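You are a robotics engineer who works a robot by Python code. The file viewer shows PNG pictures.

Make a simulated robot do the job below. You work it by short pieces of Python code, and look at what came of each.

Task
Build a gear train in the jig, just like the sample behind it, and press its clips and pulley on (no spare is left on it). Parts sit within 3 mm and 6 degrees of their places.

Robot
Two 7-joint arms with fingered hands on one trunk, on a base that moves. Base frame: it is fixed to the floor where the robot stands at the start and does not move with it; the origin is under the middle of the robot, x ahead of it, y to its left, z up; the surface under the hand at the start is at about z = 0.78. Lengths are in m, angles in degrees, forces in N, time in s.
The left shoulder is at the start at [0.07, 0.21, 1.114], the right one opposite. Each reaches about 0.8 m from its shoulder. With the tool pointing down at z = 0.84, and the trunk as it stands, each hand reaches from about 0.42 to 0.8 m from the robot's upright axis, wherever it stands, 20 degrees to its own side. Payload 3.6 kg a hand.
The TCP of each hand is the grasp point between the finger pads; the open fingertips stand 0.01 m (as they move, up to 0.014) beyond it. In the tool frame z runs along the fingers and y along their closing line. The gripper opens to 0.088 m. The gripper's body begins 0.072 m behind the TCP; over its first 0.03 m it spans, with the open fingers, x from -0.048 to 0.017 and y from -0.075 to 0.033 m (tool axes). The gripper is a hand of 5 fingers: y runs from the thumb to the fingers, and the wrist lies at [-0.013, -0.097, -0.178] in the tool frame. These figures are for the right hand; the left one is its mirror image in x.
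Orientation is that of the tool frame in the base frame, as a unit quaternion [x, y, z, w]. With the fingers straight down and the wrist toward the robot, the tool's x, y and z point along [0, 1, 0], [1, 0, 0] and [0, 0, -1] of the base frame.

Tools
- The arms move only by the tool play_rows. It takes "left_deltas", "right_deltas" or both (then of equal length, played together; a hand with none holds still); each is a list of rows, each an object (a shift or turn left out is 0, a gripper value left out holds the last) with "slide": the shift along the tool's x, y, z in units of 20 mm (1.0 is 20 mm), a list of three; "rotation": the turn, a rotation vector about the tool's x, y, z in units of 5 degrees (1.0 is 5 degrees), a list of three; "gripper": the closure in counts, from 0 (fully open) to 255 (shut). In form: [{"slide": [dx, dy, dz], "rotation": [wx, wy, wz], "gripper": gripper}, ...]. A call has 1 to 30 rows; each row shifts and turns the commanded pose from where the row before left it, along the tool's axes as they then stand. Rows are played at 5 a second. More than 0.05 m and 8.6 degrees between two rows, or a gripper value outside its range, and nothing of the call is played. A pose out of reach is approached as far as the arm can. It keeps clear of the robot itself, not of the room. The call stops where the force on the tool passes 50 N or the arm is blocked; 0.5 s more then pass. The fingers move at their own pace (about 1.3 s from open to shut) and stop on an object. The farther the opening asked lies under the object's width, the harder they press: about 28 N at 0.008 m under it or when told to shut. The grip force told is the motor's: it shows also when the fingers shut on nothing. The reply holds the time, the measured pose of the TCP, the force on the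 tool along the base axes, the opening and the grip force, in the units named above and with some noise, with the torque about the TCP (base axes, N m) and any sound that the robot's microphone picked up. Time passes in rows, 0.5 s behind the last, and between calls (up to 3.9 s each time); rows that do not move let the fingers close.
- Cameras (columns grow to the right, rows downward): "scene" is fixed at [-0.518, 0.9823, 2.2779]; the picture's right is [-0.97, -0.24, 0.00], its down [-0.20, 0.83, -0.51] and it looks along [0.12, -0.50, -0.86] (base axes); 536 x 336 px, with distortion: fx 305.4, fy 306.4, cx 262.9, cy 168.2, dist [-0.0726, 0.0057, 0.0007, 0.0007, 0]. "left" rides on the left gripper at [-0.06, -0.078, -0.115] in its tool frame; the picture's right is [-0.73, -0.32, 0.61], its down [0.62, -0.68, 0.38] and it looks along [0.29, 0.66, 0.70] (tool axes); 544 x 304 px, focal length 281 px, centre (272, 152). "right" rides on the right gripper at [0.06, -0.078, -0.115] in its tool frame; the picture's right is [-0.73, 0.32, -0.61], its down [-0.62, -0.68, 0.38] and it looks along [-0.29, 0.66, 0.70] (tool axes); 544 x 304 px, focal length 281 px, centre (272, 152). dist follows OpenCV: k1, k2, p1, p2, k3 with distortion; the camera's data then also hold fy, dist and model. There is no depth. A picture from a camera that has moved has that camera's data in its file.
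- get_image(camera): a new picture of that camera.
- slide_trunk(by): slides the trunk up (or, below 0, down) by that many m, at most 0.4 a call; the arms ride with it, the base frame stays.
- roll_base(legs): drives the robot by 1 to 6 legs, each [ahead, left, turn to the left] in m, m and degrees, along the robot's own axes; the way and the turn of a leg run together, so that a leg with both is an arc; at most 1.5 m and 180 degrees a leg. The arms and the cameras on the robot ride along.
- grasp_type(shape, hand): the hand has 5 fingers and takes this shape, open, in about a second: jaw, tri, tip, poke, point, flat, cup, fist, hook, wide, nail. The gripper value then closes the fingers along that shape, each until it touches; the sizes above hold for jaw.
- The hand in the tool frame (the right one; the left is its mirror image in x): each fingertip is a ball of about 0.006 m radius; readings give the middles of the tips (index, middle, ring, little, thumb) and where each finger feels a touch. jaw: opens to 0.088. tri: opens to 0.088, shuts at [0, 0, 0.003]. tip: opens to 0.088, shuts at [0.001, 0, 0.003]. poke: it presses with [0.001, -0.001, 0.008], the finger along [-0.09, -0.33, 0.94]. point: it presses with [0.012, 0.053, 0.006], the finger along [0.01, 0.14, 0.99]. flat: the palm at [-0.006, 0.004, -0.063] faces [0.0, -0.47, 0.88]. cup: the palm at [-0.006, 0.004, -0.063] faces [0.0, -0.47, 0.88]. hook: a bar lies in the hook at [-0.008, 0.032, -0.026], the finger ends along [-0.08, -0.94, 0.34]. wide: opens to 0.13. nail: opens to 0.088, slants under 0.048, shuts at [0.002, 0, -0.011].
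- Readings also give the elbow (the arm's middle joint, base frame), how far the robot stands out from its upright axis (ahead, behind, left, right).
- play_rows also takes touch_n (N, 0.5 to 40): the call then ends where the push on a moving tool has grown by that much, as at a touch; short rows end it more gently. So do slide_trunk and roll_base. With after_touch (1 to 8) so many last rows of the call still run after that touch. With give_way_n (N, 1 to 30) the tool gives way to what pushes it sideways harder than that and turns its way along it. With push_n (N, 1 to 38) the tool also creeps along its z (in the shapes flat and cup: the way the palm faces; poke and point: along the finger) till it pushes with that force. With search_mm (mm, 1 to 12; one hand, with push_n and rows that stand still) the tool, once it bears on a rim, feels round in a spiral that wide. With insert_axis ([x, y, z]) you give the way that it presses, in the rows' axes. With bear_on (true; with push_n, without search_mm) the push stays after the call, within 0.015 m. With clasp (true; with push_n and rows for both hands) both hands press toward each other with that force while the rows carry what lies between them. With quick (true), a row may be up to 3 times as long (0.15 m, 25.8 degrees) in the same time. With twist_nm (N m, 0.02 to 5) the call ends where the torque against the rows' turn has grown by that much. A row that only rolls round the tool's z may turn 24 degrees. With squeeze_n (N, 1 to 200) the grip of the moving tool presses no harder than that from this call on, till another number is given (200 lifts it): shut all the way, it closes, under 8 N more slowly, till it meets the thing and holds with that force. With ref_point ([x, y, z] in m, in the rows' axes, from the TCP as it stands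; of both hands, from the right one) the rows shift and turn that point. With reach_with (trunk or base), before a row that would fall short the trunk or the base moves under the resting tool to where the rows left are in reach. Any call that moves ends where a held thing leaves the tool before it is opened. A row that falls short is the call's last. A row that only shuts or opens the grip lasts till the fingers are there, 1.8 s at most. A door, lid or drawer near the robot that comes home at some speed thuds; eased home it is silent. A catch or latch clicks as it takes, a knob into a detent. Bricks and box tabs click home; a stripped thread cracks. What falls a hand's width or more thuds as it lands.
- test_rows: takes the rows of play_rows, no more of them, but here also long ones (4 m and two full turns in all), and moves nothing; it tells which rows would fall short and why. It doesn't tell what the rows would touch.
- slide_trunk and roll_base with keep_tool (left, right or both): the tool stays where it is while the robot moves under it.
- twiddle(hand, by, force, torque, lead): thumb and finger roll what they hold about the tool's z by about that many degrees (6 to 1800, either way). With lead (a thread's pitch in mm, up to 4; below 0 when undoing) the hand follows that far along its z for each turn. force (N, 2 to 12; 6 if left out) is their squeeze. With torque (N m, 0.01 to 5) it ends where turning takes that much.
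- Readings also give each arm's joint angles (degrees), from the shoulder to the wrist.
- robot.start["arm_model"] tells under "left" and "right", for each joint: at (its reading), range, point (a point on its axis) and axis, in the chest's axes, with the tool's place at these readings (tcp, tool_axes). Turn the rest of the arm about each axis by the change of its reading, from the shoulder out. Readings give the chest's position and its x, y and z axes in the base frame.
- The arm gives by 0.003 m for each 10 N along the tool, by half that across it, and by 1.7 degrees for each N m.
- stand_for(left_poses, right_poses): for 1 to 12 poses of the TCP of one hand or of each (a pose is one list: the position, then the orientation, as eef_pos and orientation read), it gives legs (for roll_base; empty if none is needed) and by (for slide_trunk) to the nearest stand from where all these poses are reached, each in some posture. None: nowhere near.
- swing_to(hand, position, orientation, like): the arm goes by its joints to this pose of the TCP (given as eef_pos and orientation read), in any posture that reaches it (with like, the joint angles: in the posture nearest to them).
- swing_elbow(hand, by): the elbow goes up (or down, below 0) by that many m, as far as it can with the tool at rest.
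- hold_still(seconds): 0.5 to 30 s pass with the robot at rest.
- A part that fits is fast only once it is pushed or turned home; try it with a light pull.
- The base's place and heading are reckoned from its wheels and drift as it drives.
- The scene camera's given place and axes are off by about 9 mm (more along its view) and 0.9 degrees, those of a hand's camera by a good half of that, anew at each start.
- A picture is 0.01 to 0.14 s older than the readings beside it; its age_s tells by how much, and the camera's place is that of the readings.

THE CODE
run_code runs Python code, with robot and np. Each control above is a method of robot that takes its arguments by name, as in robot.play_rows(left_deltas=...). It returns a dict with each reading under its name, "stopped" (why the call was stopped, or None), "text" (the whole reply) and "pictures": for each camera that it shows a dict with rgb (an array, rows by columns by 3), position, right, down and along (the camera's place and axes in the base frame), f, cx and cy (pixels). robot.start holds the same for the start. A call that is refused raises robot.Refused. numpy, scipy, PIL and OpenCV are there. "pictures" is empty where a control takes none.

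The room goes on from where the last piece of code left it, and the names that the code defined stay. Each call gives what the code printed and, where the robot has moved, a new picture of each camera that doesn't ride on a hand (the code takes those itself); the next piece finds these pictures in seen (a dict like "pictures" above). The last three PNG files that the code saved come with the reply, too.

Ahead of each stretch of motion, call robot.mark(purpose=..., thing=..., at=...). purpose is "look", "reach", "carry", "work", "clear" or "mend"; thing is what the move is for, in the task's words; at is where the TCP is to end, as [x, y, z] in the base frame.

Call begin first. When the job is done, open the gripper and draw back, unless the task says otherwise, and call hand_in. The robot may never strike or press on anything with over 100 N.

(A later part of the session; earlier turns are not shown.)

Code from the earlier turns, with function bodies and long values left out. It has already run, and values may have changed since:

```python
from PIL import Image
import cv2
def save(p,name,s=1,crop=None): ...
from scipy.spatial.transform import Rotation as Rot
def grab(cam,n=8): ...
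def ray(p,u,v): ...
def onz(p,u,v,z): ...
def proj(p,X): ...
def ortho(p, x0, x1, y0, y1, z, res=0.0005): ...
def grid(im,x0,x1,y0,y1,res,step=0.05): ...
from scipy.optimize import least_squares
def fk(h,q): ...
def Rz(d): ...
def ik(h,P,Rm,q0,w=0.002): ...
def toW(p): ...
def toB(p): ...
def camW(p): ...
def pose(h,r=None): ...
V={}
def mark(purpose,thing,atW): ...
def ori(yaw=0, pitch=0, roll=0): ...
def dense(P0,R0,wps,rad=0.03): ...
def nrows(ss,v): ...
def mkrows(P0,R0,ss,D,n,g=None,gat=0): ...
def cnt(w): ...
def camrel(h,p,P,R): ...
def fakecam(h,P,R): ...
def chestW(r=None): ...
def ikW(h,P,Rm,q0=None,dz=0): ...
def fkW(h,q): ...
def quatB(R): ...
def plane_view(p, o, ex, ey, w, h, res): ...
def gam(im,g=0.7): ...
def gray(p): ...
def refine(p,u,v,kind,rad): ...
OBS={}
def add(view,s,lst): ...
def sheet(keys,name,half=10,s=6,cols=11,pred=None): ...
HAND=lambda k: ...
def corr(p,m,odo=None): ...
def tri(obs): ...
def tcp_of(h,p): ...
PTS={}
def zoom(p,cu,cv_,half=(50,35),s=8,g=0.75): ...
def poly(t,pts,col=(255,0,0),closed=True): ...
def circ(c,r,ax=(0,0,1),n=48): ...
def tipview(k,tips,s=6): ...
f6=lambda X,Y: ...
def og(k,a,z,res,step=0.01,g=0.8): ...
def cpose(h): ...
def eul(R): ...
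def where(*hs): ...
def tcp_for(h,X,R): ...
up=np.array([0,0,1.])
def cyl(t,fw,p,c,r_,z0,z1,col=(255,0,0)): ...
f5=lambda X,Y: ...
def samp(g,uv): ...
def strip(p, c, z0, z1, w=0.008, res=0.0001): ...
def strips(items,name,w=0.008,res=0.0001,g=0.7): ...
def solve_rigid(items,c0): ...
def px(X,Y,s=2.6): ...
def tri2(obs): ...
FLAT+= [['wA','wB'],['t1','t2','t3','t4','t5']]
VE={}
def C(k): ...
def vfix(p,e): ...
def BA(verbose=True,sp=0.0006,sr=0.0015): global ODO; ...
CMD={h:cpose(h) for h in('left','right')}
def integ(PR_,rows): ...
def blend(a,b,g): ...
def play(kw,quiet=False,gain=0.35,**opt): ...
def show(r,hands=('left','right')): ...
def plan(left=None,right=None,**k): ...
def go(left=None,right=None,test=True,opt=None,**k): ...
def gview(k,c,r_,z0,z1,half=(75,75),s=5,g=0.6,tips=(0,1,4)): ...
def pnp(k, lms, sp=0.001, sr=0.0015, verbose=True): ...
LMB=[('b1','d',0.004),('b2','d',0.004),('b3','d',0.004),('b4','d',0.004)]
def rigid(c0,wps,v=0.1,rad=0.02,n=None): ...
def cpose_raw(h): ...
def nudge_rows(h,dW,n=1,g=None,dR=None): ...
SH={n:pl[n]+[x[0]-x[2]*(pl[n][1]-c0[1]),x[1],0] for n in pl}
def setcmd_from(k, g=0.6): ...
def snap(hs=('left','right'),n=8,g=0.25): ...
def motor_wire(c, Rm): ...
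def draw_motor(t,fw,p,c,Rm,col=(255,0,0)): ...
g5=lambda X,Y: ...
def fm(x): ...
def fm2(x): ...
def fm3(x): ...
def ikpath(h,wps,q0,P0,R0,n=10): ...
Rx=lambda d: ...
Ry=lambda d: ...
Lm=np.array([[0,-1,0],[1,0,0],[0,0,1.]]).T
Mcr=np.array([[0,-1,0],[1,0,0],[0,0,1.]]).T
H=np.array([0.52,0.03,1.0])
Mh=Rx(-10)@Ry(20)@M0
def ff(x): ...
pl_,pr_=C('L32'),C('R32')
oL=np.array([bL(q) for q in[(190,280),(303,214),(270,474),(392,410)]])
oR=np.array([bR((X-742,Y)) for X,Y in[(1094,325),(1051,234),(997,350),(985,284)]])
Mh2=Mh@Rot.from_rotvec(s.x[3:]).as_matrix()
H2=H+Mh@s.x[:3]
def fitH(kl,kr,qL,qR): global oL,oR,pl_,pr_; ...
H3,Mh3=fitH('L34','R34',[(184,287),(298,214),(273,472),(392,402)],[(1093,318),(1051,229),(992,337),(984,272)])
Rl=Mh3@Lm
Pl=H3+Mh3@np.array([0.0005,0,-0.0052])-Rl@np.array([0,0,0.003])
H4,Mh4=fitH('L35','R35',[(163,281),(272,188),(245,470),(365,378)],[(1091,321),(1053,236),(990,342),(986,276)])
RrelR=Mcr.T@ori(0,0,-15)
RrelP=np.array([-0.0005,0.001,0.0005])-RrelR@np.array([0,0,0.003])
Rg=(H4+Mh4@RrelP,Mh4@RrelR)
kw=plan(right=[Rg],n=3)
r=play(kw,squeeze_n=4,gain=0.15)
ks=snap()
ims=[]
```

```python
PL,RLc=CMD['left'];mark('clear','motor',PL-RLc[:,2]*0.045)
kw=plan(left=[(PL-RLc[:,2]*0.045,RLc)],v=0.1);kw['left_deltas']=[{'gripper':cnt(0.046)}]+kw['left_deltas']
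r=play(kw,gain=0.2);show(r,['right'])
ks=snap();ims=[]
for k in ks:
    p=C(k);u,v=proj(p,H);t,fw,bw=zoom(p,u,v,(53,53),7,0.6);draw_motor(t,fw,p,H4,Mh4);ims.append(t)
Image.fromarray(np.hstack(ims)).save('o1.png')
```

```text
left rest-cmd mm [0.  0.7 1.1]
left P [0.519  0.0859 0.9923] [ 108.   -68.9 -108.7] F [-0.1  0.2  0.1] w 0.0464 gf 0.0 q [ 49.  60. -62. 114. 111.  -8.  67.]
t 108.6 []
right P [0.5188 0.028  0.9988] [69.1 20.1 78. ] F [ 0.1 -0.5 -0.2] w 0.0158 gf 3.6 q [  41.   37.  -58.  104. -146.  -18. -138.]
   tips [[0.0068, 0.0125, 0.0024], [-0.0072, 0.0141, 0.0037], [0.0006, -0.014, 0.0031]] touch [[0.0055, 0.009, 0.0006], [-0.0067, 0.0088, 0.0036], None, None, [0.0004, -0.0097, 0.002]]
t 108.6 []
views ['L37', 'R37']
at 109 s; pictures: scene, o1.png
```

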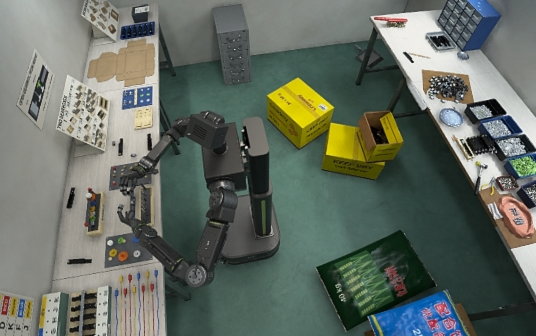

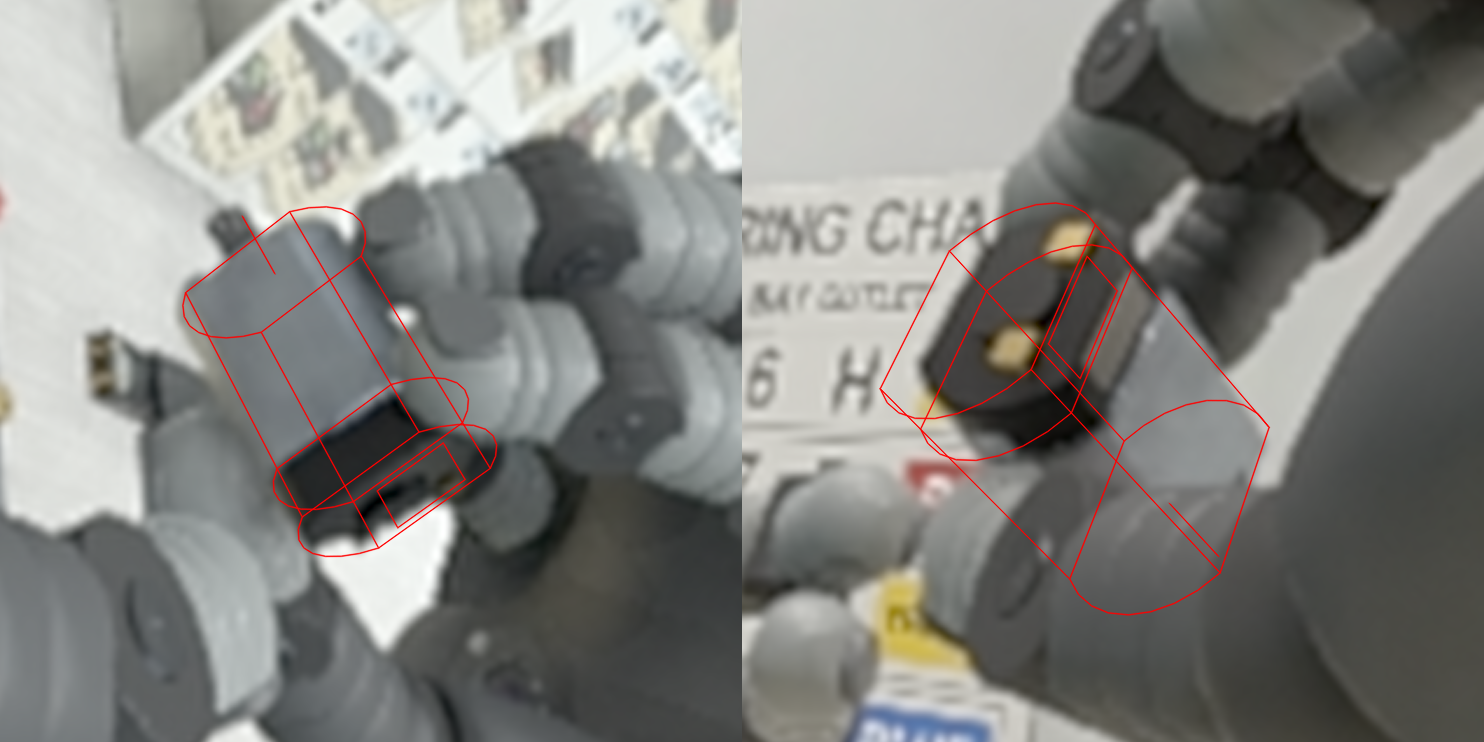

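```python
H5,Mh5=fitH('L37','R37',[(190,288),(296,220),(280,464),(393,393)],[(1114,335),(1070,243),(1014,348),(1003,289)])
P,R=tcp_of('right',V['R37']);RrelR=Mh5.T@R;RrelP=Mh5.T@(P-H5);print(eul(Mcr@RrelR),RrelP)
ims=[];Ms=np.array([0.757,0.0999-0.0235,0.8235+0.0076])
for k in('L4','L3','R3'):
    p=C(k);t,fw,bw=zoom(p,*proj(p,Ms),(25,25),10,0.6);draw_motor(t,fw,p,Ms,Mcr);ims.append(t)
ims2=[];Mj=np.array([0.4984,0.1002-0.0235,0.80])
def box(t,fw,p,lo,hi,col=(255,0,0)):
    for z in(lo[2],hi[2]): poly(t,fw(proj(p,[[lo[0],lo[1],z],[hi[0],lo[1],z],[hi[0],hi[1],z],[lo[0],hi[1],z]])),col)
for k in('L16','L25','L26'):
    p=C(k);t,fw,bw=zoom(p,*proj(p,Mj-up*0.005),(41.67,41.67),6,0.5);box(t,fw,p,(0.4984-0.0103,0.0642,0.7925),(0.4984+0.0103,0.0915,0.7975));ims2.append(t[:500,:500])
Image.fromarray(np.vstack([np.hstack(ims),np.hstack(ims2)])).save('o1.png')
```

```text
[ 0.8 -2.9 -1.5] [ 7.1181  4.0766 -2.1685] [ 0.5  0.4 -0.5 -0.2  1.2  0.1  0.4 -0.5 -0.6 -0.5 -0.1  0.6  0.8  0.4 -0.8  0.7]
[  0.11 -19.81  -2.18] [-0.0017  0.0013  0.0024]
at 109 s; pictures: o1.png
```

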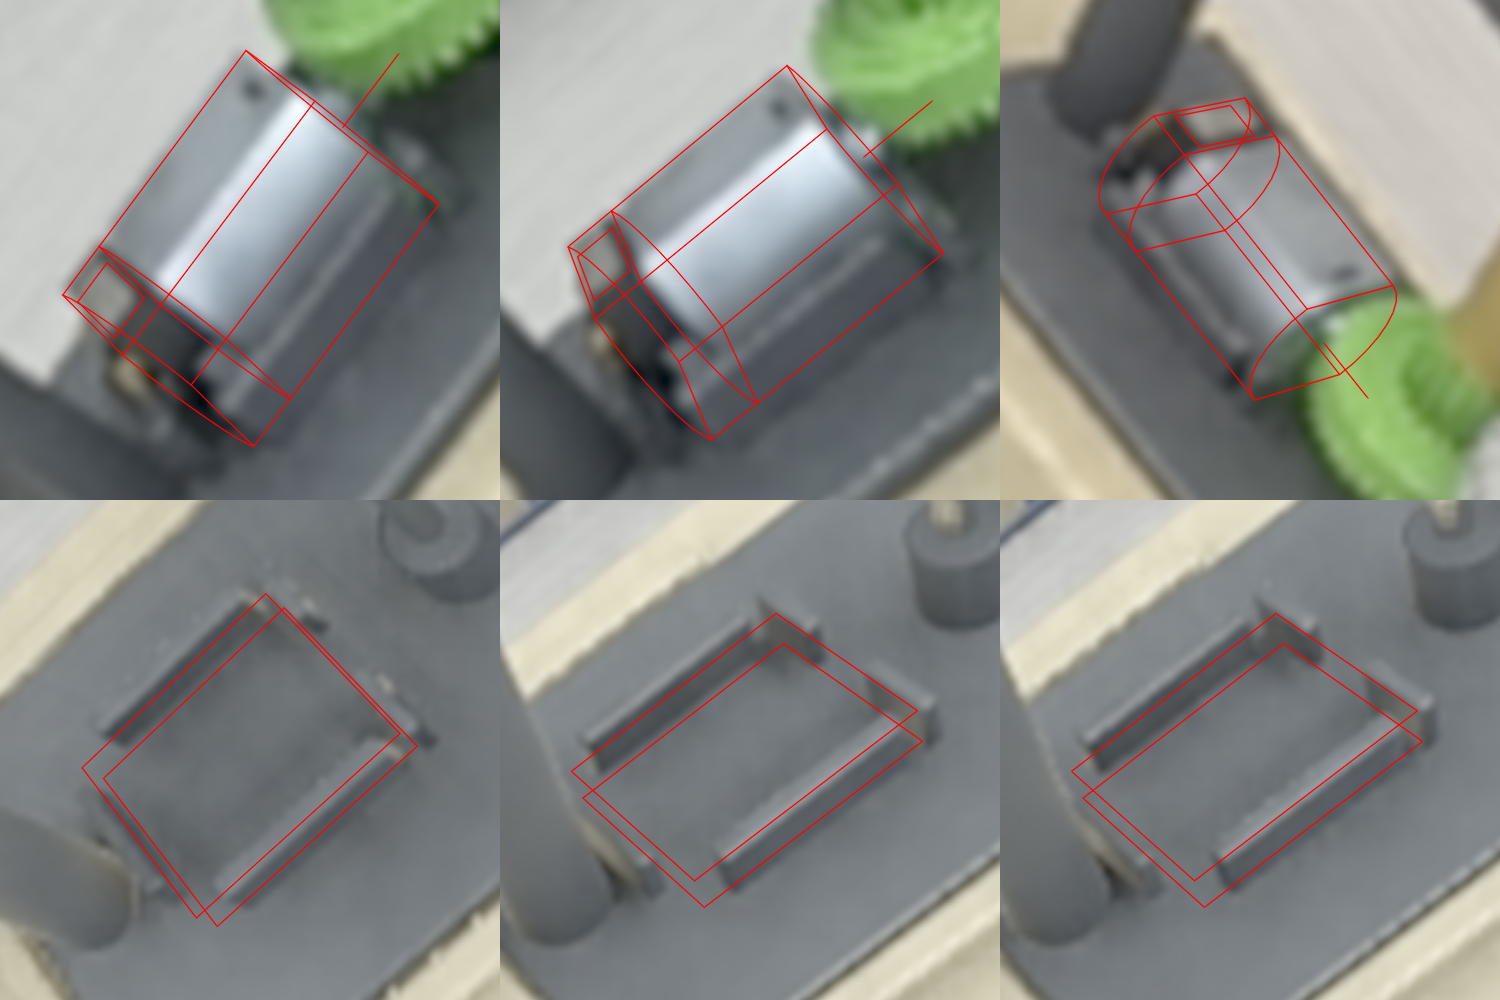

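```python
Mj=np.array([0.4988,0.0767,0.80]);Rp=Rx(2)@Mcr@RrelR;Pp=Mj+Rx(2)@Mcr@RrelP
PL,RLc=CMD['left'];PR,RRc=CMD['right']
Lo=(np.array([0.60,0.24,0.89]),ori(-30))
mark('carry','motor',Pp+up*0.006)
r=go(left=[(np.array([0.54,0.19,0.98]),blend((PL,RLc),Lo,0.4)[1]),Lo],right=[(np.array([0.505,0.04,0.96]),blend((PR,RRc),(Pp,Rp),0.75)[1]),(Pp+up*0.095,Rp),(Pp+up*0.068,Rp)],v=0.2,rad=0.03,opt=dict(gain=0.3))
ks=snap()
for k in ks: pnp(k,LMB)
save(V[ks[0]],'L.png',2.6);save(V[ks[1]],'R.png',2.6)
```

```text
left rest-cmd mm [-2.1  0.7  0.6]   right rest-cmd mm [-1.2 -0.3 -0.8]
left P [0.5979 0.2407 0.8906] [-30.2  -0.   -0.1] F [-0.2 -0.5 -0.4] w 0.0464 gf 0.2 q [ 67.  52. -64.  91.  73. -60.   5.]
right P [0.4989 0.078  0.8696] [  0.2 -18.   -2.1] F [-0.2 -0.   0.1] w 0.016 gf 3.9 q [ 104.   -8. -117.   86. -109.   80.  -88.]
   tips [[0.0068, 0.0125, 0.0024], [-0.0072, 0.0141, 0.0037], [0.0002, -0.0145, 0.0023]] touch [[0.0057, 0.0087, 0.0008], [-0.0074, 0.0086, 0.0031], None, None, [0.0001, -0.0097, 0.0025]]
t 113.1 []
views ['L38', 'R38']
L38 fix [-1.  -0.7  0.3 -0.4  0.3 -0.4] {'b1': [0.0, -0.0]}
R38 fix [-0.1 -0.  -0.4  0.1  0.2  0.1] {'b1': [0.4, 0.1], 'b2': [-0.9, -5.7], 'b3': [-0.9, 3.2], 'b4': [0.4, -0.2]}
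at 113 s; pictures: scene, L.png, R.png
```

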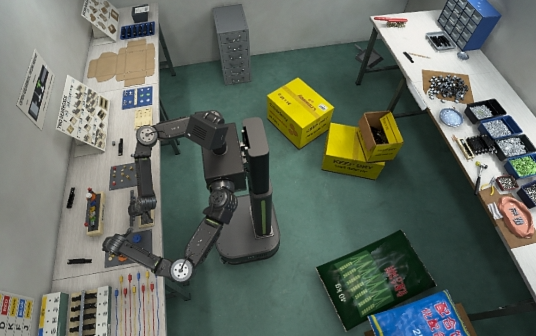

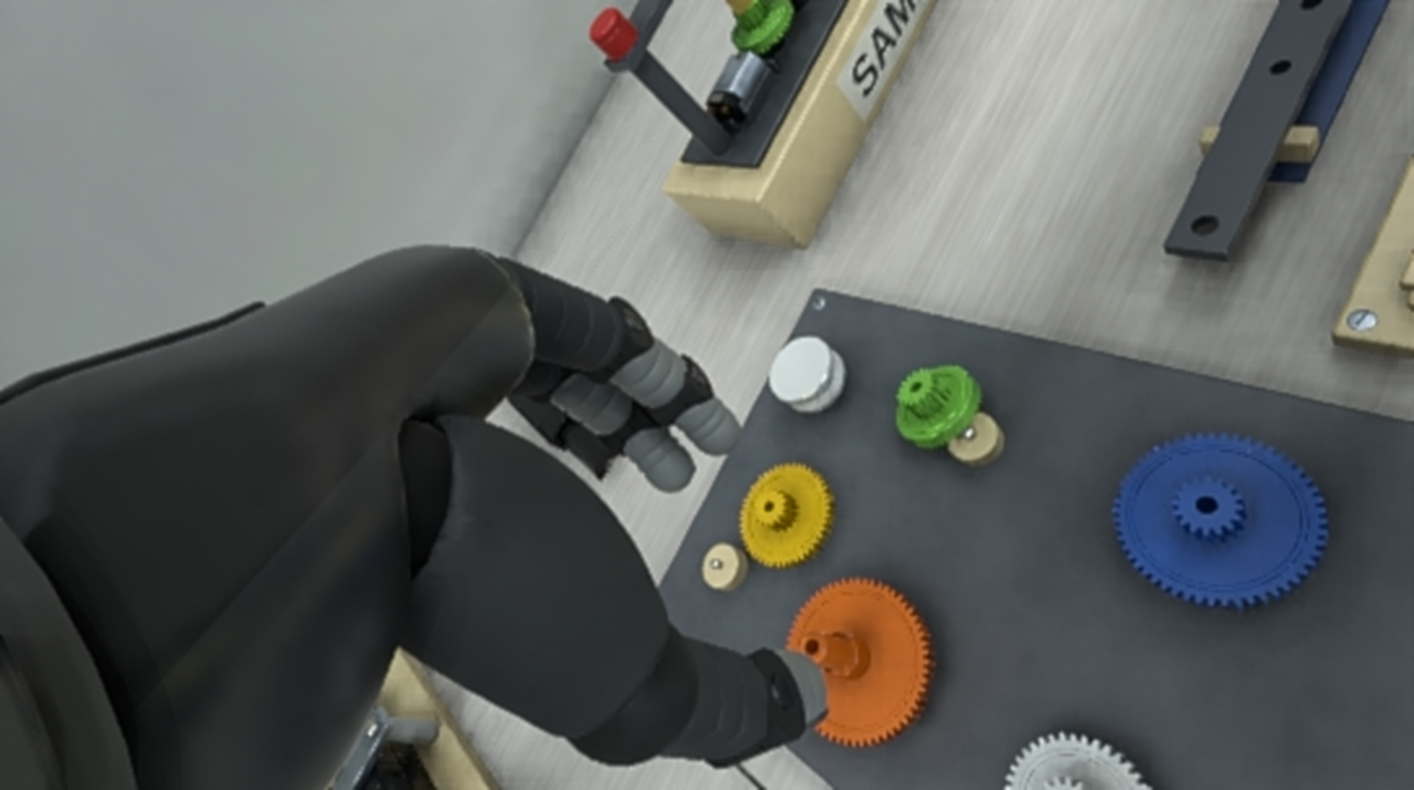

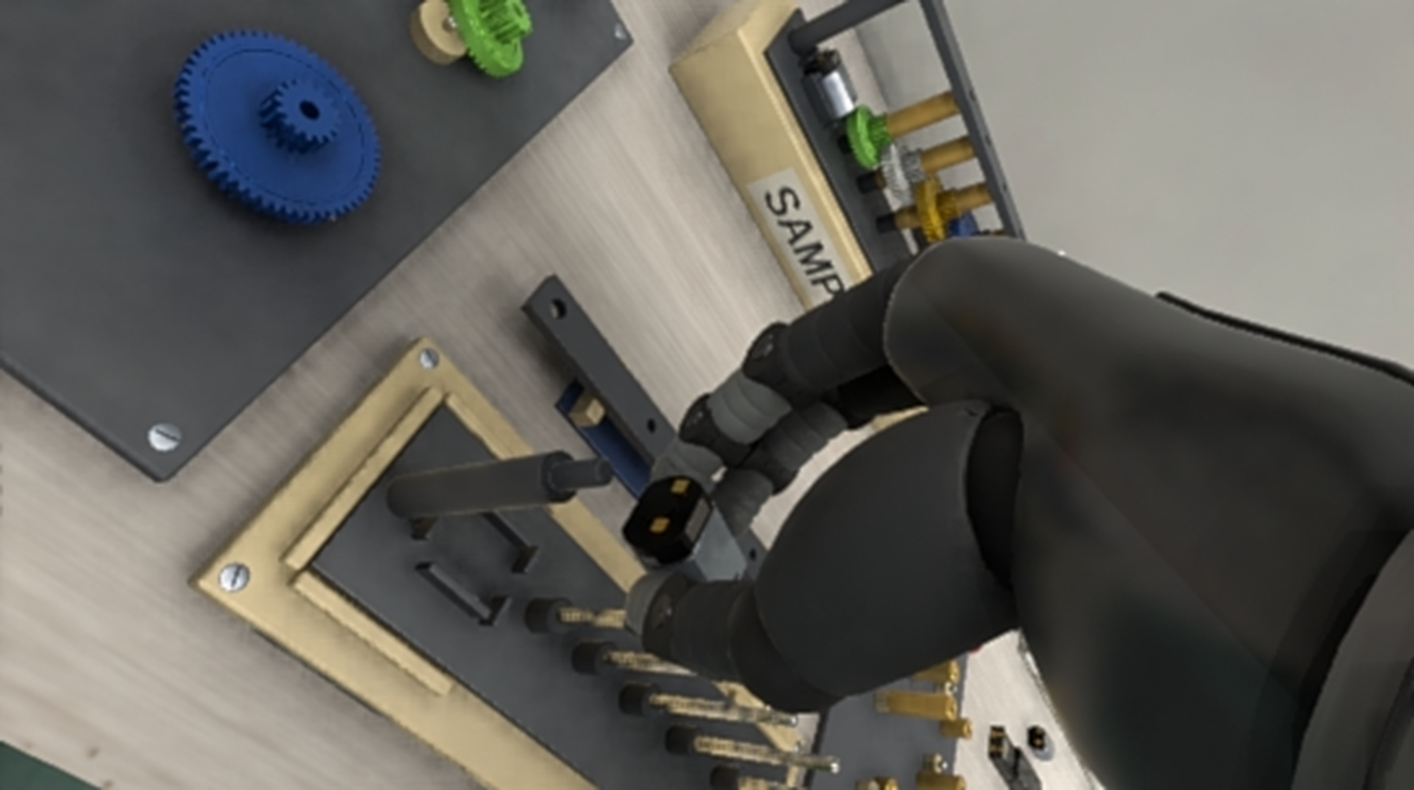

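```python
add('R38',2.6,[('jfl',428,357,'n',0),('bL',558,309,'n',0),('blue',309,109,'d',6),('mLfr',619,32,'n',0),('jnl',234,577,'n',0),('mLnr',164,437,'n',0)])
add('L38',2.6,[('jfl',1362,320,'n',0),('bL',1204,225,'n',0),('blue',1207,505,'d',6),('mLfr',819,302,'n',0),('yellow',769,506,'d',3),('orange',812,647,'d',3.5),('green',916,388,'d',3),('Snl',759,166,'n',0)])
add('L17',2.6,[('mLnr',1343,606,'n',0),('green',724,143,'n',0)]);add('L2',2.6,[('green',987,395,'d',2.5)])
add('L25',2,[('jnl',714,401,'n',0),('jfl',597,264,'n',0),('mLnr',612,428,'n',0),('bL',573,170,'n',0),('b1',679,86,'d',4),('b2',724,50,'d',4)])
FLAT=[g for g in FLAT if 'jnr' not in g]+[['jnr','jfl','jfr','jnl']]
BA(False);print({n:np.round(PTS[n],4) for n in('jnl','jfl','jnr','jfr','green','yellow','orange','blue','b1')},VE['R38']*1000)
def mview(k,dz):
    p=C(k);P,R=CMD['right'];Mw=R@RrelR.T;c=P-Mw@RrelP
    t,fw,bw=zoom(p,*proj(p,Mj+up*dz/2),(75,50),8,0.5);draw_motor(t,fw,p,c,Mw,(0,255,0));box(t,fw,p,(Mj[0]-0.0103,0.0642,0.7925),(Mj[0]+0.0103,0.0915,0.7975))
    cyl(t,fw,p,SH['pL'],0.005,0.7925,0.851);cyl(t,fw,p,SH['s1'],0.0047,0.7925,0.8025);return t
r=go(right=[(Pp+up*0.012,Rp)],v=0.04,opt=dict(gain=0.2,touch_n=3))
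ks=snap(['right']);pnp(ks[0],[('b1','d',0.004),('blue','d',0.0035)])
Image.fromarray(mview(ks[0],0.012)).save('o1.png');save(V[ks[0]],'R.png',2.6)
```

```text
rms px 0.22588090280921636 mount [-2.6 -2.4 -0.4  5.  -1.7  3.  -0.  -1.3  0.1  0.5  6.2  1.9  2.7 -6.5  2.8] sd [0.5 0.4 0.7 1.7 1.5 1.2 0.5 0.5 0.7 1.5 1.7 1.3 0.9 0.9 2.2]
worst [(('L4', 'cnl'), [-1.1, 0.0]), (('R1', 'cnl'), [0.4, 1.0]), (('L0', 'Snr'), [-0.7, 0.8]), (('L0', 'cnr'), [-0.9, -0.5]), (('L38', 'Snl'), [-0.8, -0.5]), (('L2', 'Snl'), [0.6, 0.6])]
tips [[0.6, -0.3], [-0.8, 2.1], [0.4, -0.8], [3.3, 0.1]]
{'jnl': array([0.464 , 0.1185, 0.788 ]), 'jfl': array([0.5339, 0.1183, 0.788 ]), 'jnr': array([ 0.4631, -0.1076,  0.7878]), 'jfr': array([ 0.533 , -0.1075,  0.7879]), 'green': array([0.6294, 0.1733, 0.8046]), 'yellow': array([0.6648, 0.2298, 0.7991]), 'orange': array([0.6119, 0.2582, 0.8207]), 'blue': array([0.5435, 0.1803, 0.8066]), 'b1': array([0.5737, 0.0482, 0.7969])} [ 0.2762 -0.1581 -0.7909 -0.7969 -0.223   0.4426]
   right rest-cmd mm [ 0.4  1.  -0.7]
right P [0.5004 0.0794 0.8138] [  0.2 -17.9  -2. ] F [-0.2  1.  -0.3] w 0.016 gf 3.7 q [  93.   -8. -117.   82. -119.   81.  -87.]
   tips [[0.0068, 0.0125, 0.0024], [-0.0072, 0.0141, 0.0037], [0.0002, -0.0145, 0.0023]] touch [[0.0066, 0.009, 0.0009], [-0.0072, 0.0091, 0.0027], None, None, [0.0007, -0.0101, 0.0017]]
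t 116.2 []
views ['R39']
R39 fix [ 0.   1.  -1.1  0.5  0.3  0.3] {'b1': [-0.1, -0.0]}
at 116 s; pictures: scene, o1.png, R.png
```

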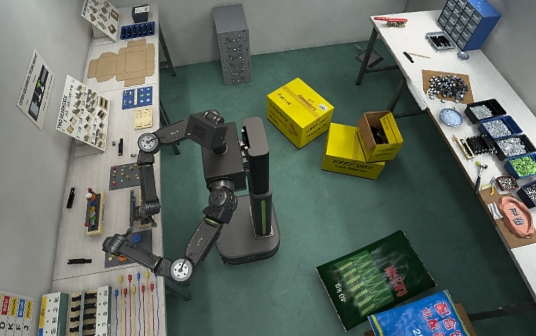

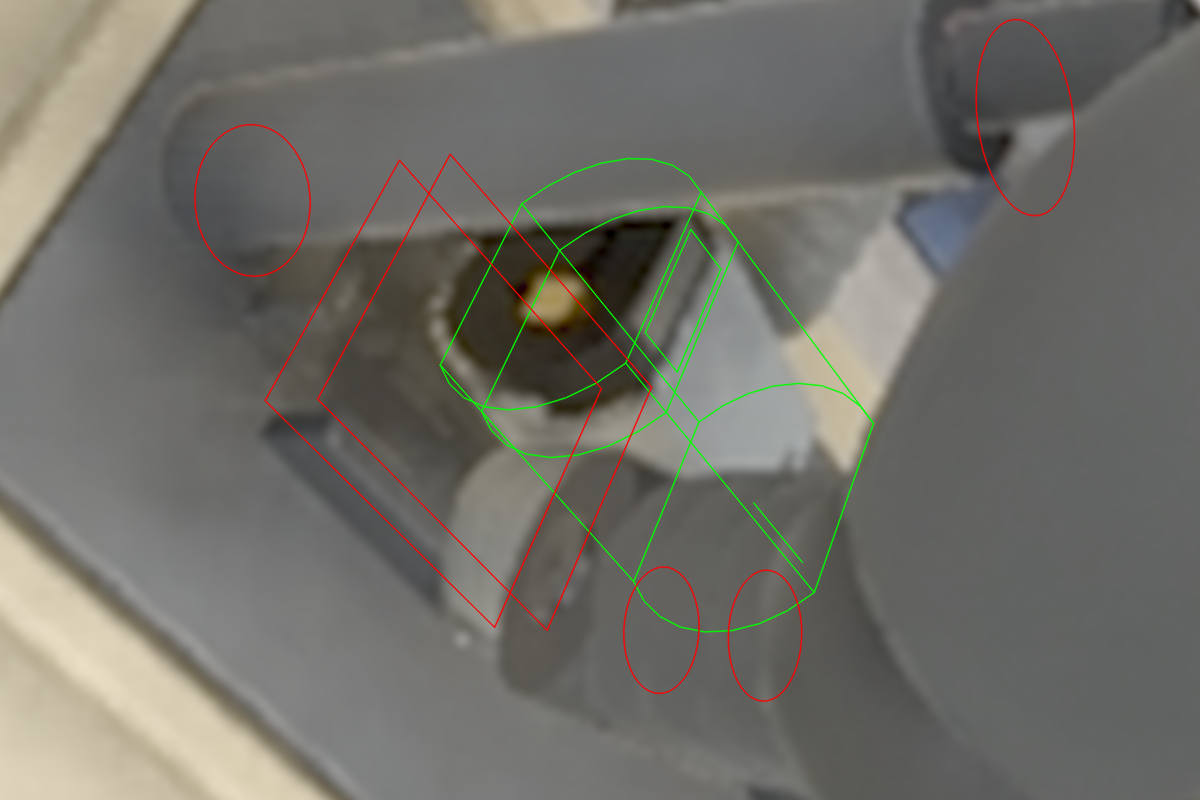

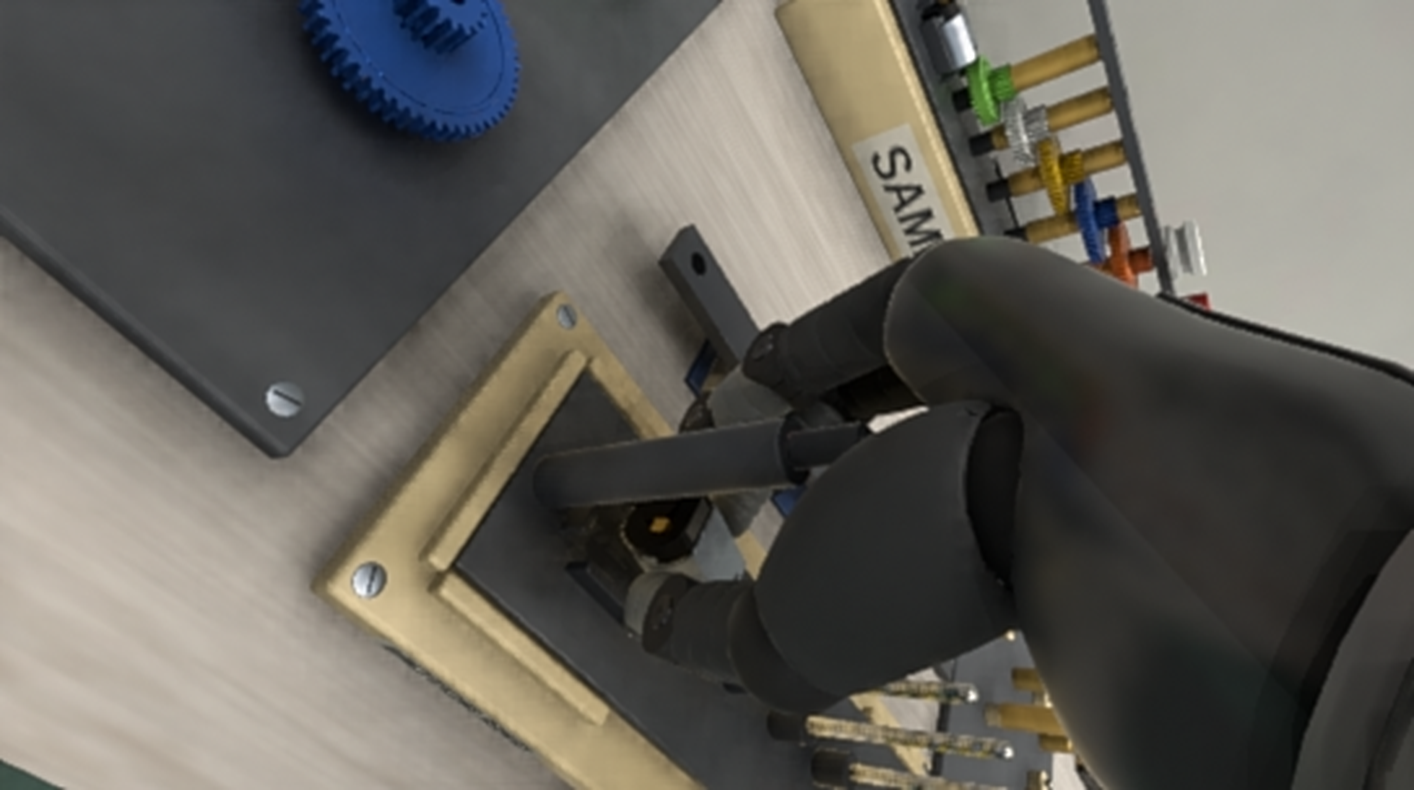

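```python
def pnpm(k,s,lst,sp=0.001,sr=0.0015):
    for kk in [kk for kk in OBS if kk[0]==k]: OBS.pop(kk)
    add(k,s,[(n,X,Y,'n',0) for n,X,Y in lst]);VE.pop(k,None);p=C(k);use=[l[0] for l in lst]
    Xs=np.array([PTS[n] for n in use]);uv=np.array([OBS[(k,n)] for n in use])
    s_=least_squares(lambda e:np.r_[((proj(vfix(p,e),Xs)-uv)/0.3).ravel(),e[:3]/sp,e[3:]/sr],np.zeros(6),loss='cauchy',f_scale=2,x_scale=0.001)
    VE[k]=s_.x;print(k,'fix',np.round(s_.x*1000,1),np.round(s_.fun[:-6].reshape(-1,2)*0.3,1).tolist())
def tcpC(k):
    h=HAND(k);P,R=tcp_of(h,V[k]);e=VE.get(k,np.zeros(6));Rr=Rot.from_rotvec(e[3:]).as_matrix()
    return V[k]['position']+e[:3]+Rr@(P-V[k]['position']),Rr@R
pnpm('R39',2.6,[('jfl',566,316),('jnl',369,580),('mLnr',284,399),('bL',699,263)])
def mview(k,dz):
    p=C(k);P,R=tcpC(k);Mw=R@RrelR.T;c=P-Mw@RrelP;print('motor',c)
    t,fw,bw=zoom(p,*proj(p,Mj+up*dz/2),(85,50),8,0.5);draw_motor(t,fw,p,c,Mw,(0,255,0));box(t,fw,p,(Mj[0]-0.0103,0.0642,0.7918),(Mj[0]+0.0103,0.0915,0.7968))
    cyl(t,fw,p,SH['pL'],0.005,0.7918,0.8503);return t
Image.fromarray(mview('R39',0.012)).save('o1.png')
strips([('L16',SH[n],0.785,0.87) for n in('pL','s1','s2','s3')]+[('R16',SH[n],0.785,0.87) for n in('s2','s5','pR')]+[('R38',SH['pL'],0.785,0.87),('R39',SH['pL'],0.785,0.87)],'o2.png')
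```

```text
R39 fix [ 0.4 -0.8 -0.7 -0.1  0.2 -0.1] [[0.4, -0.1], [0.1, -0.2], [-0.1, 0.2], [-0.2, 0.2]]
motor [0.4994 0.0763 0.8111]
at 116 s; pictures: o1.png, o2.png
```

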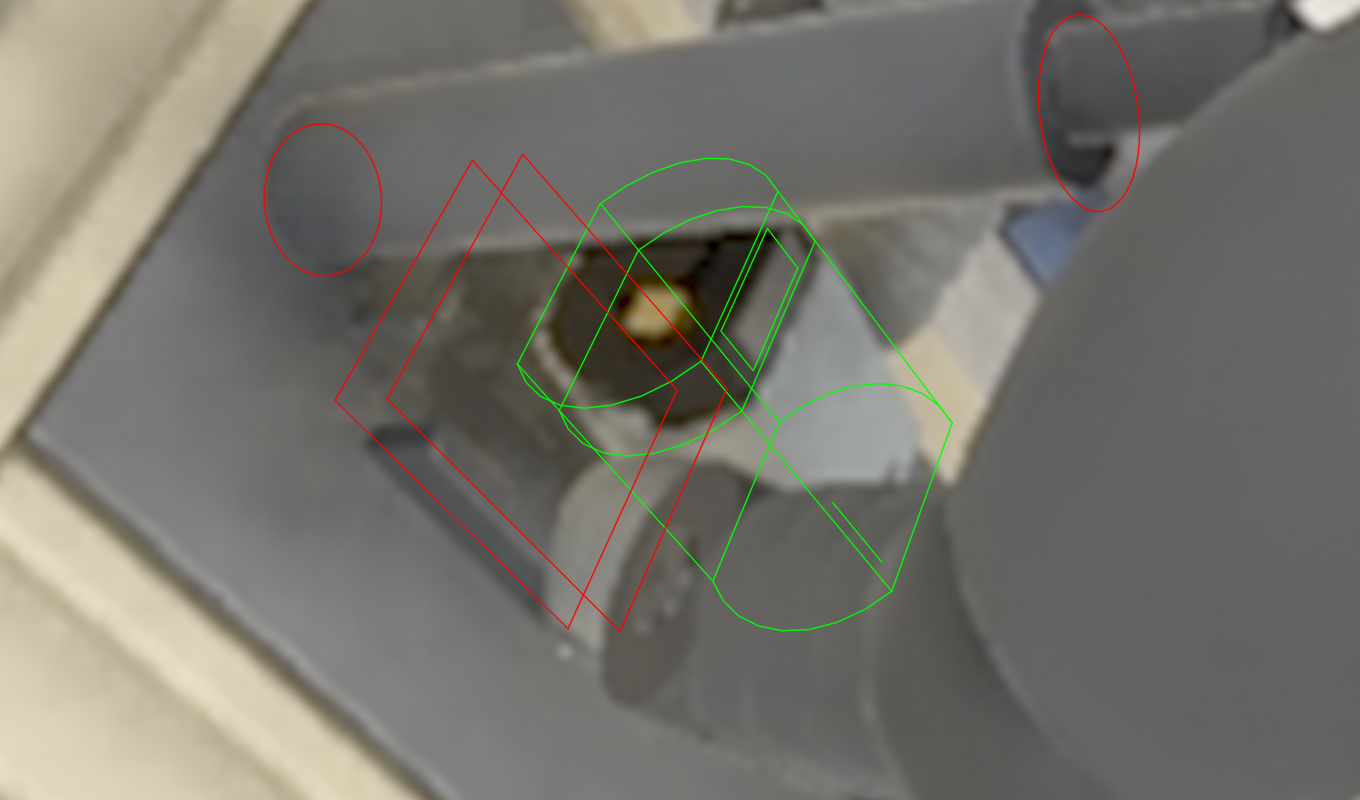

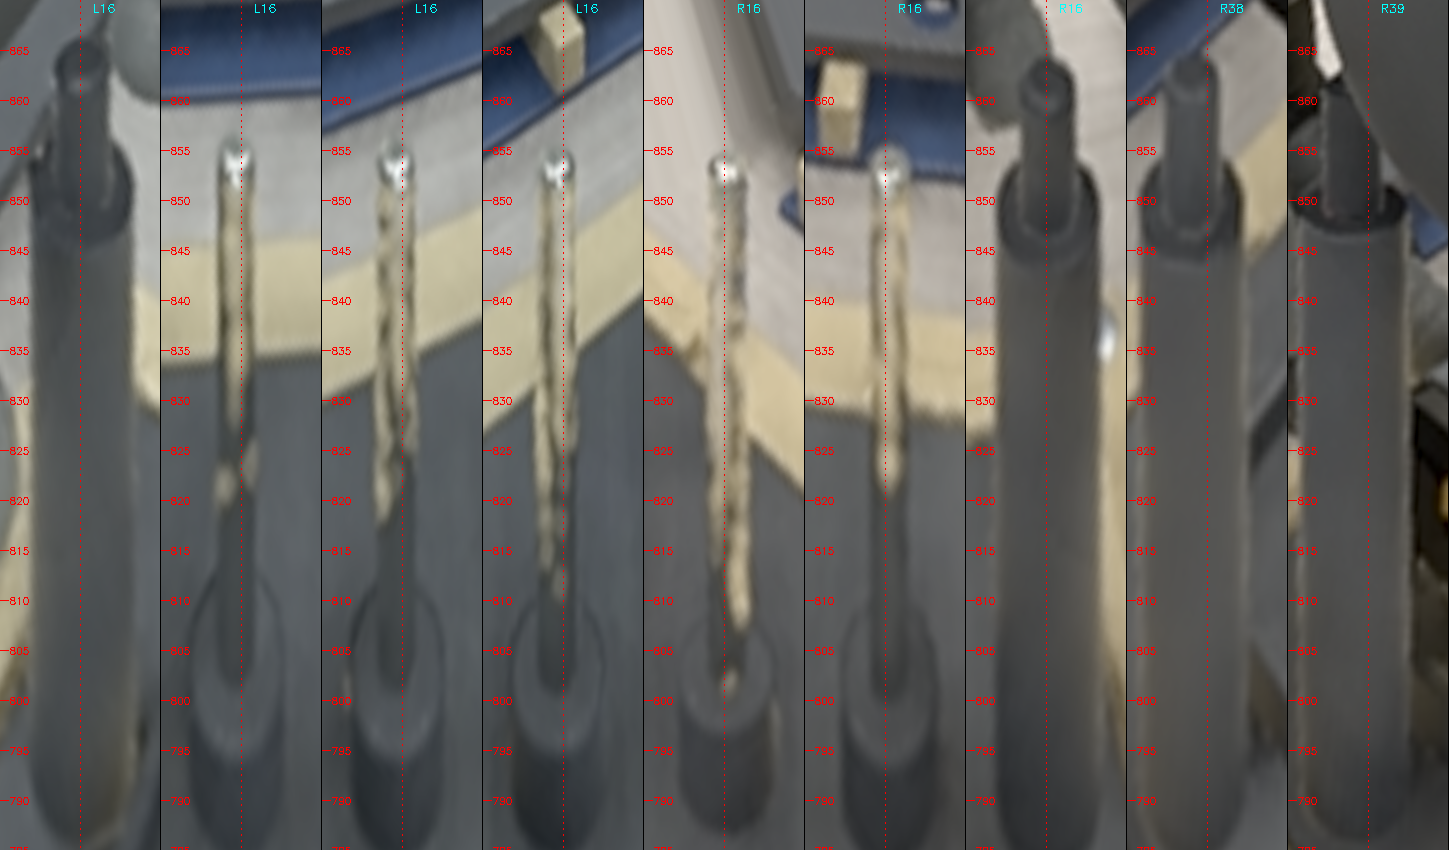

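```python
c0=np.array([0.4984,0.0047,0])
x=solve_rigid([('L16',SH[n],o) for n,o in(('pL',0.1),('s1',-0.5),('s2',-0.5),('s3',-0.7))]+[('R16',SH[n],o) for n,o in(('s2',0.3),('s5',0.2),('pR',0.15))]+[('R38',SH['pL'],-1.5),('R39',SH['pL'],-1.5)],c0);print(x)
SH={n:SH[n]+[x[0]-x[2]*(SH[n][1]-c0[1]),x[1],0] for n in SH};print({n:np.round(v[:2],4) for n,v in SH.items()})
d=np.array([SH['pL'][0]+0.0001-0.4994,SH['pL'][1]-0.0233-0.0763,0]);print(d)
mark('carry','motor',Pp+up*0.005)
r=play({'right_deltas':nudge_rows('right',d-up*0.001,1)+nudge_rows('right',[0,0,-0.0062],5)+[{}]},touch_n=2,gain=0.2)
ks=snap(['right']);VE[ks[0]]=VE['R39'].copy();Image.fromarray(mview(ks[0],0.005)).save('o1.png')
```

```text
res mm [ 0.46  0.13 -0.05  0.17  0.02 -0.53 -0.31  0.14  0.14]
[ 0.0005  0.0003 -0.0111]
{'pL': array([0.4998, 0.1006]), 's1': array([0.4994, 0.048 ]), 's2': array([0.4992, 0.0258]), 's3': array([0.4989, 0.0011]), 's4': array([ 0.4987, -0.0257]), 's5': array([ 0.4984, -0.0551]), 'pR': array([ 0.4981, -0.0903])}
[0.0005 0.001  0.    ]

right P [0.5014 0.0789 0.8099] [  0.2 -17.8  -1.9] F [-0.2  0.2  0.8] w 0.0161 gf 3.9 q [  93.   -9. -118.   81. -119.   81.  -87.]
   tips [[0.0068, 0.0125, 0.0024], [-0.0072, 0.0141, 0.0037], [0.0002, -0.0145, 0.0023]] touch [[0.0077, 0.0109, 0.0037], [-0.0069, 0.0098, 0.0026], None, None, [-0.0001, -0.0103, 0.0015]]
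t 118.0 ["stopped in row 6 (right hand): the force on the tool changed by as much as was asked; the commanded pose now lies on the row's line, as far along as the tool got"]
views ['R40']
motor [0.5005 0.0769 0.8064]
at 118 s; pictures: scene, o1.png
```

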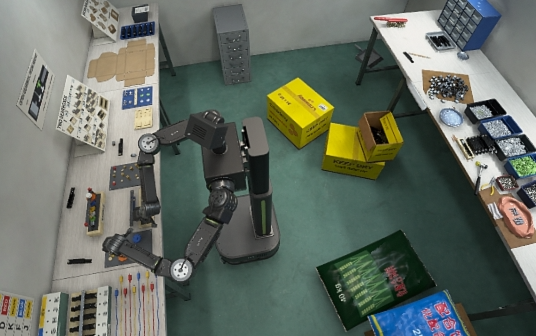

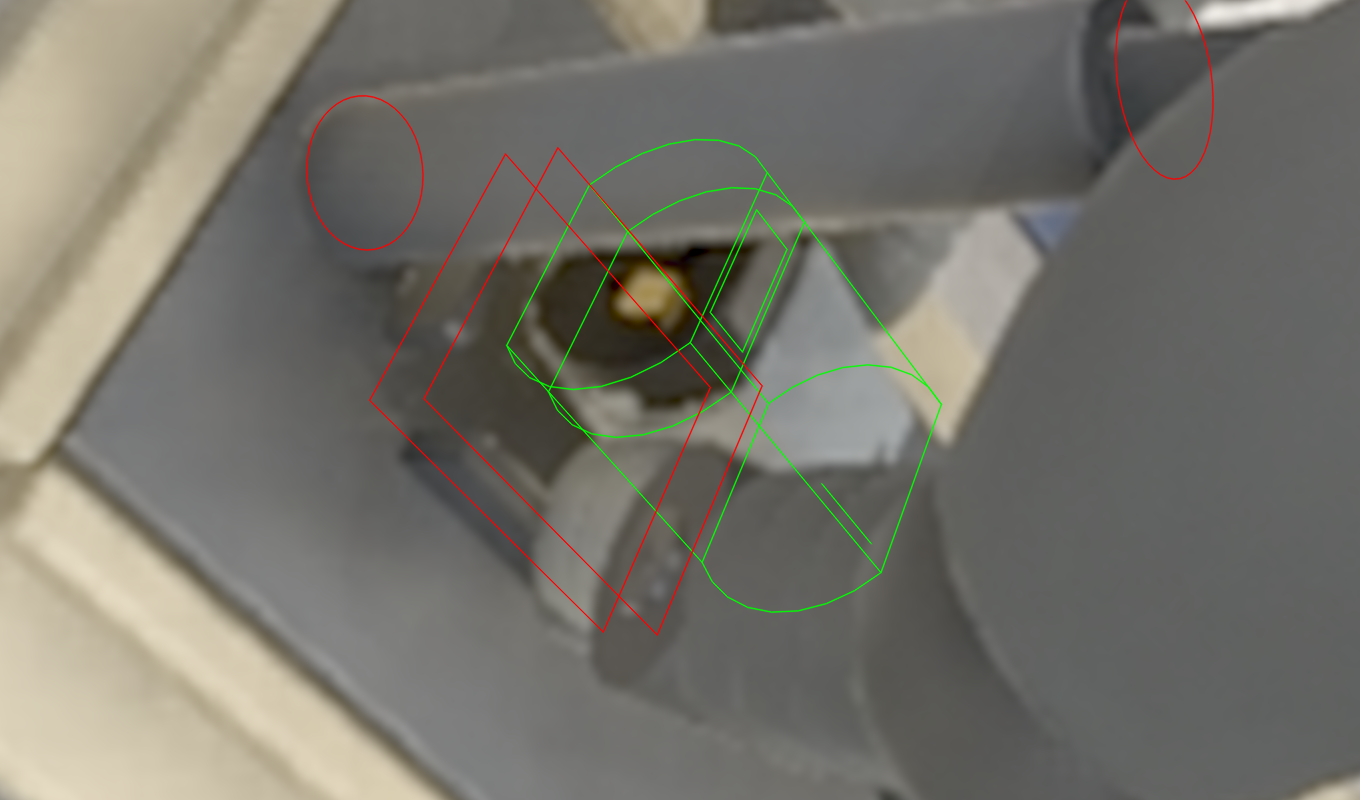

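```python
MARKS={'jfl':0.0045,'jfr':0.0045,'jnl':0.0045,'jnr':0.0045,'mLnr':0.0045,'mLfr':0.005,'mRfl':0.005,'mLfl':0.005,'b1':0.005,'b2':0.005,'b3':0.005,'b4':0.005,'b5':0.007,'bL':0.0055,'bR':0.0055,'wA':0.005,'wB':0.005}
def patch(p,X,half,res=0.0002):
    g=np.arange(-half,half+1e-9,res);A,B=np.meshgrid(g,g,indexing='ij')
    uv=proj(p,X+np.stack([A,B,0*A],-1));ok=(uv[...,0].min()>0 and uv[...,0].max()<543 and uv[...,1].min()>0 and uv[...,1].max()<303)
    return samp(gray(p),uv),ok
def auto(k,verbose=True,sp=0.001,sr=0.0015,minc=0.8):
    for kk in [kk for kk in OBS if kk[0]==k and kk[1] in MARKS]: OBS.pop(kk)
    VE.pop(k,None);p=C(k);use=[];uvs=[];cs=[]
    for n,half in MARKS.items():
        if n not in PTS: continue
        X=PTS[n]
        if (X-p['position'])@p['along']<0.03: continue
        T,ok=patch(p,X,half)
        if not ok: continue
        I,_=patch(p,X,half+0.003);d=(X-p['position']);d/=np.linalg.norm(d)
        refs=[v for v,m in OBS if m==n and v!=k and v in VE]
        def sc(v):
            e=X-V[v]['position'];L=np.linalg.norm(e);return np.arccos(np.clip(e@d/L,-1,1))+max(0,L-0.2)*2
        best=None
        for v in sorted(refs,key=sc)[:3]:
            pr=C(v);T,ok=patch(pr,onz(pr,*OBS[(v,n)],X[2]),half)
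            if not ok: continue
            m=cv2.matchTemplate(I,T,cv2.TM_CCOEFF_NORMED);i,j=np.unravel_index(m.argmax(),m.shape)
            if 0<i<m.shape[0]-1 and 0<j<m.shape[1]-1 and(best is None or m[i,j]>best[0]):
                q=lambda a,b,c:0.5*(a-c)/(a-2*b+c)
                best=(m[i,j],(i+q(*m[i-1:i+2,j])-(m.shape[0]-1)/2)*0.0002,(j+q(*m[i,j-1:j+2])-(m.shape[1]-1)/2)*0.0002)
        if best and best[0]>minc: use.append(n);uvs.append(proj(p,X+[best[1],best[2],0]));cs.append(best[0])
    if not use: print(k,'no marks');return
    Xs=np.array([PTS[n] for n in use]);uv=np.array(uvs)
    s_=least_squares(lambda e:np.r_[((proj(vfix(p,e),Xs)-uv)/0.3).ravel(),e[:3]/sp,e[3:]/sr],np.zeros(6),loss='cauchy',f_scale=2,x_scale=0.001)
    VE[k]=s_.x;e=np.hypot(*(s_.fun[:-6].reshape(-1,2)*0.3).T)
    for n,u,ee,c in zip(use,uv,e,cs):
        if ee<0.8 and c>0.88: OBS[(k,n)]=tuple(u)
    if verbose:print(k,'fix',np.round(s_.x*1000,1),{n:(round(float(c),2),round(float(ee),1)) for n,c,ee in zip(use,cs,e)})
auto('R40');Mj=np.array([0.4996,0.0772,0.7993]);
def mview(k,dz):
    p=C(k);P,R=tcpC(k);Mw=R@RrelR.T;c=P-Mw@RrelP;print('motor',c)
    t,fw,bw=zoom(p,*proj(p,Mj+up*dz/2),(85,50),8,0.5);draw_motor(t,fw,p,c,Mw,(0,255,0));box(t,fw,p,(Mj[0]-0.0103,0.0646,0.7918),(Mj[0]+0.0103,0.0922,0.7968))
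    cyl(t,fw,p,SH['pL'],0.005,0.7918,0.8503);return t
Image.fromarray(mview('R40',0.005)).save('o1.png')
```

```text
R40 fix [ 0.2  0.2  0.2  0.1  0.1 -0.2] {'jfl': (0.88, 0.5), 'jnl': (0.98, 0.0), 'mLnr': (0.99, 0.1), 'bL': (0.99, 0.4)}
motor [0.5003 0.0778 0.8073]
at 118 s; pictures: o1.png
```

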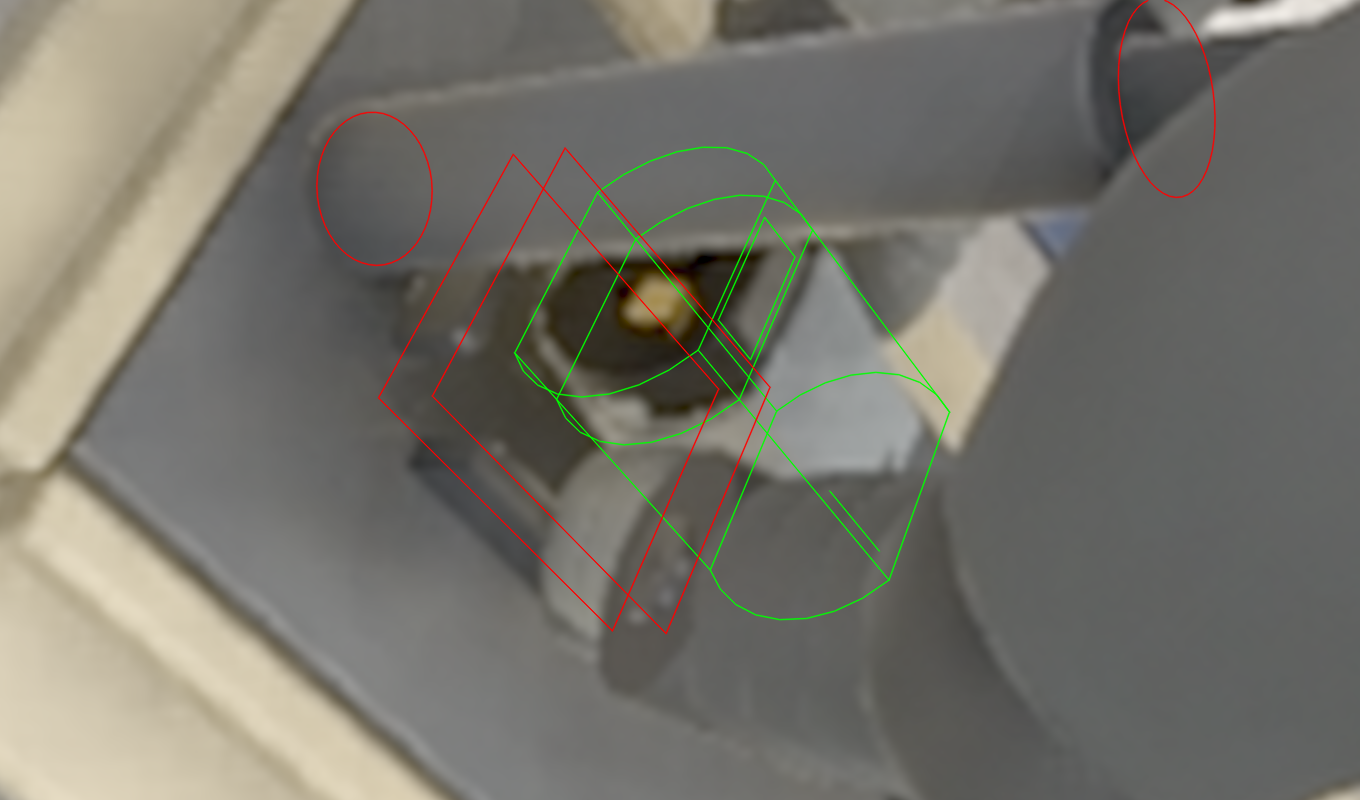

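```python
setcmd_from('R40',0.8)
mark('clear','motor',CMD['right'][0]+up*0.075)
r=play({'right_deltas':nudge_rows('right',[-0.0006,-0.0006,0],1)+[{},{'gripper':cnt(0.027)}]},gain=0.2)
ks=snap(['right']);auto(ks[0]);k=ks[0];p=C(k)
t,fw,bw=zoom(p,*proj(p,Mj),(85,50),8,0.5);draw_motor(t,fw,p,Mj,Mcr,(0,255,0));Image.fromarray(t).save('o1.png')
```

```text
R40 marks-cmd [0.3 0.  0.3]
   right rest-cmd mm [-1.7 -1.2 -0.6]
right P [0.4992 0.0777 0.8091] [  0.1 -17.8  -2. ] F [-0.5 -1.3 -0.4] w 0.0264 gf 0.1 q [  93.   -8. -118.   82. -119.   81.  -86.]
t 119.9 []
views ['R41']
R41 fix [-0.3  0.5  0.   0.1  0.2  0.1] {'jfl': (0.93, 0.4), 'jnl': (0.94, 0.1), 'mLnr': (0.99, 0.2), 'bL': (0.99, 0.3)}
at 120 s; pictures: scene, o1.png
```

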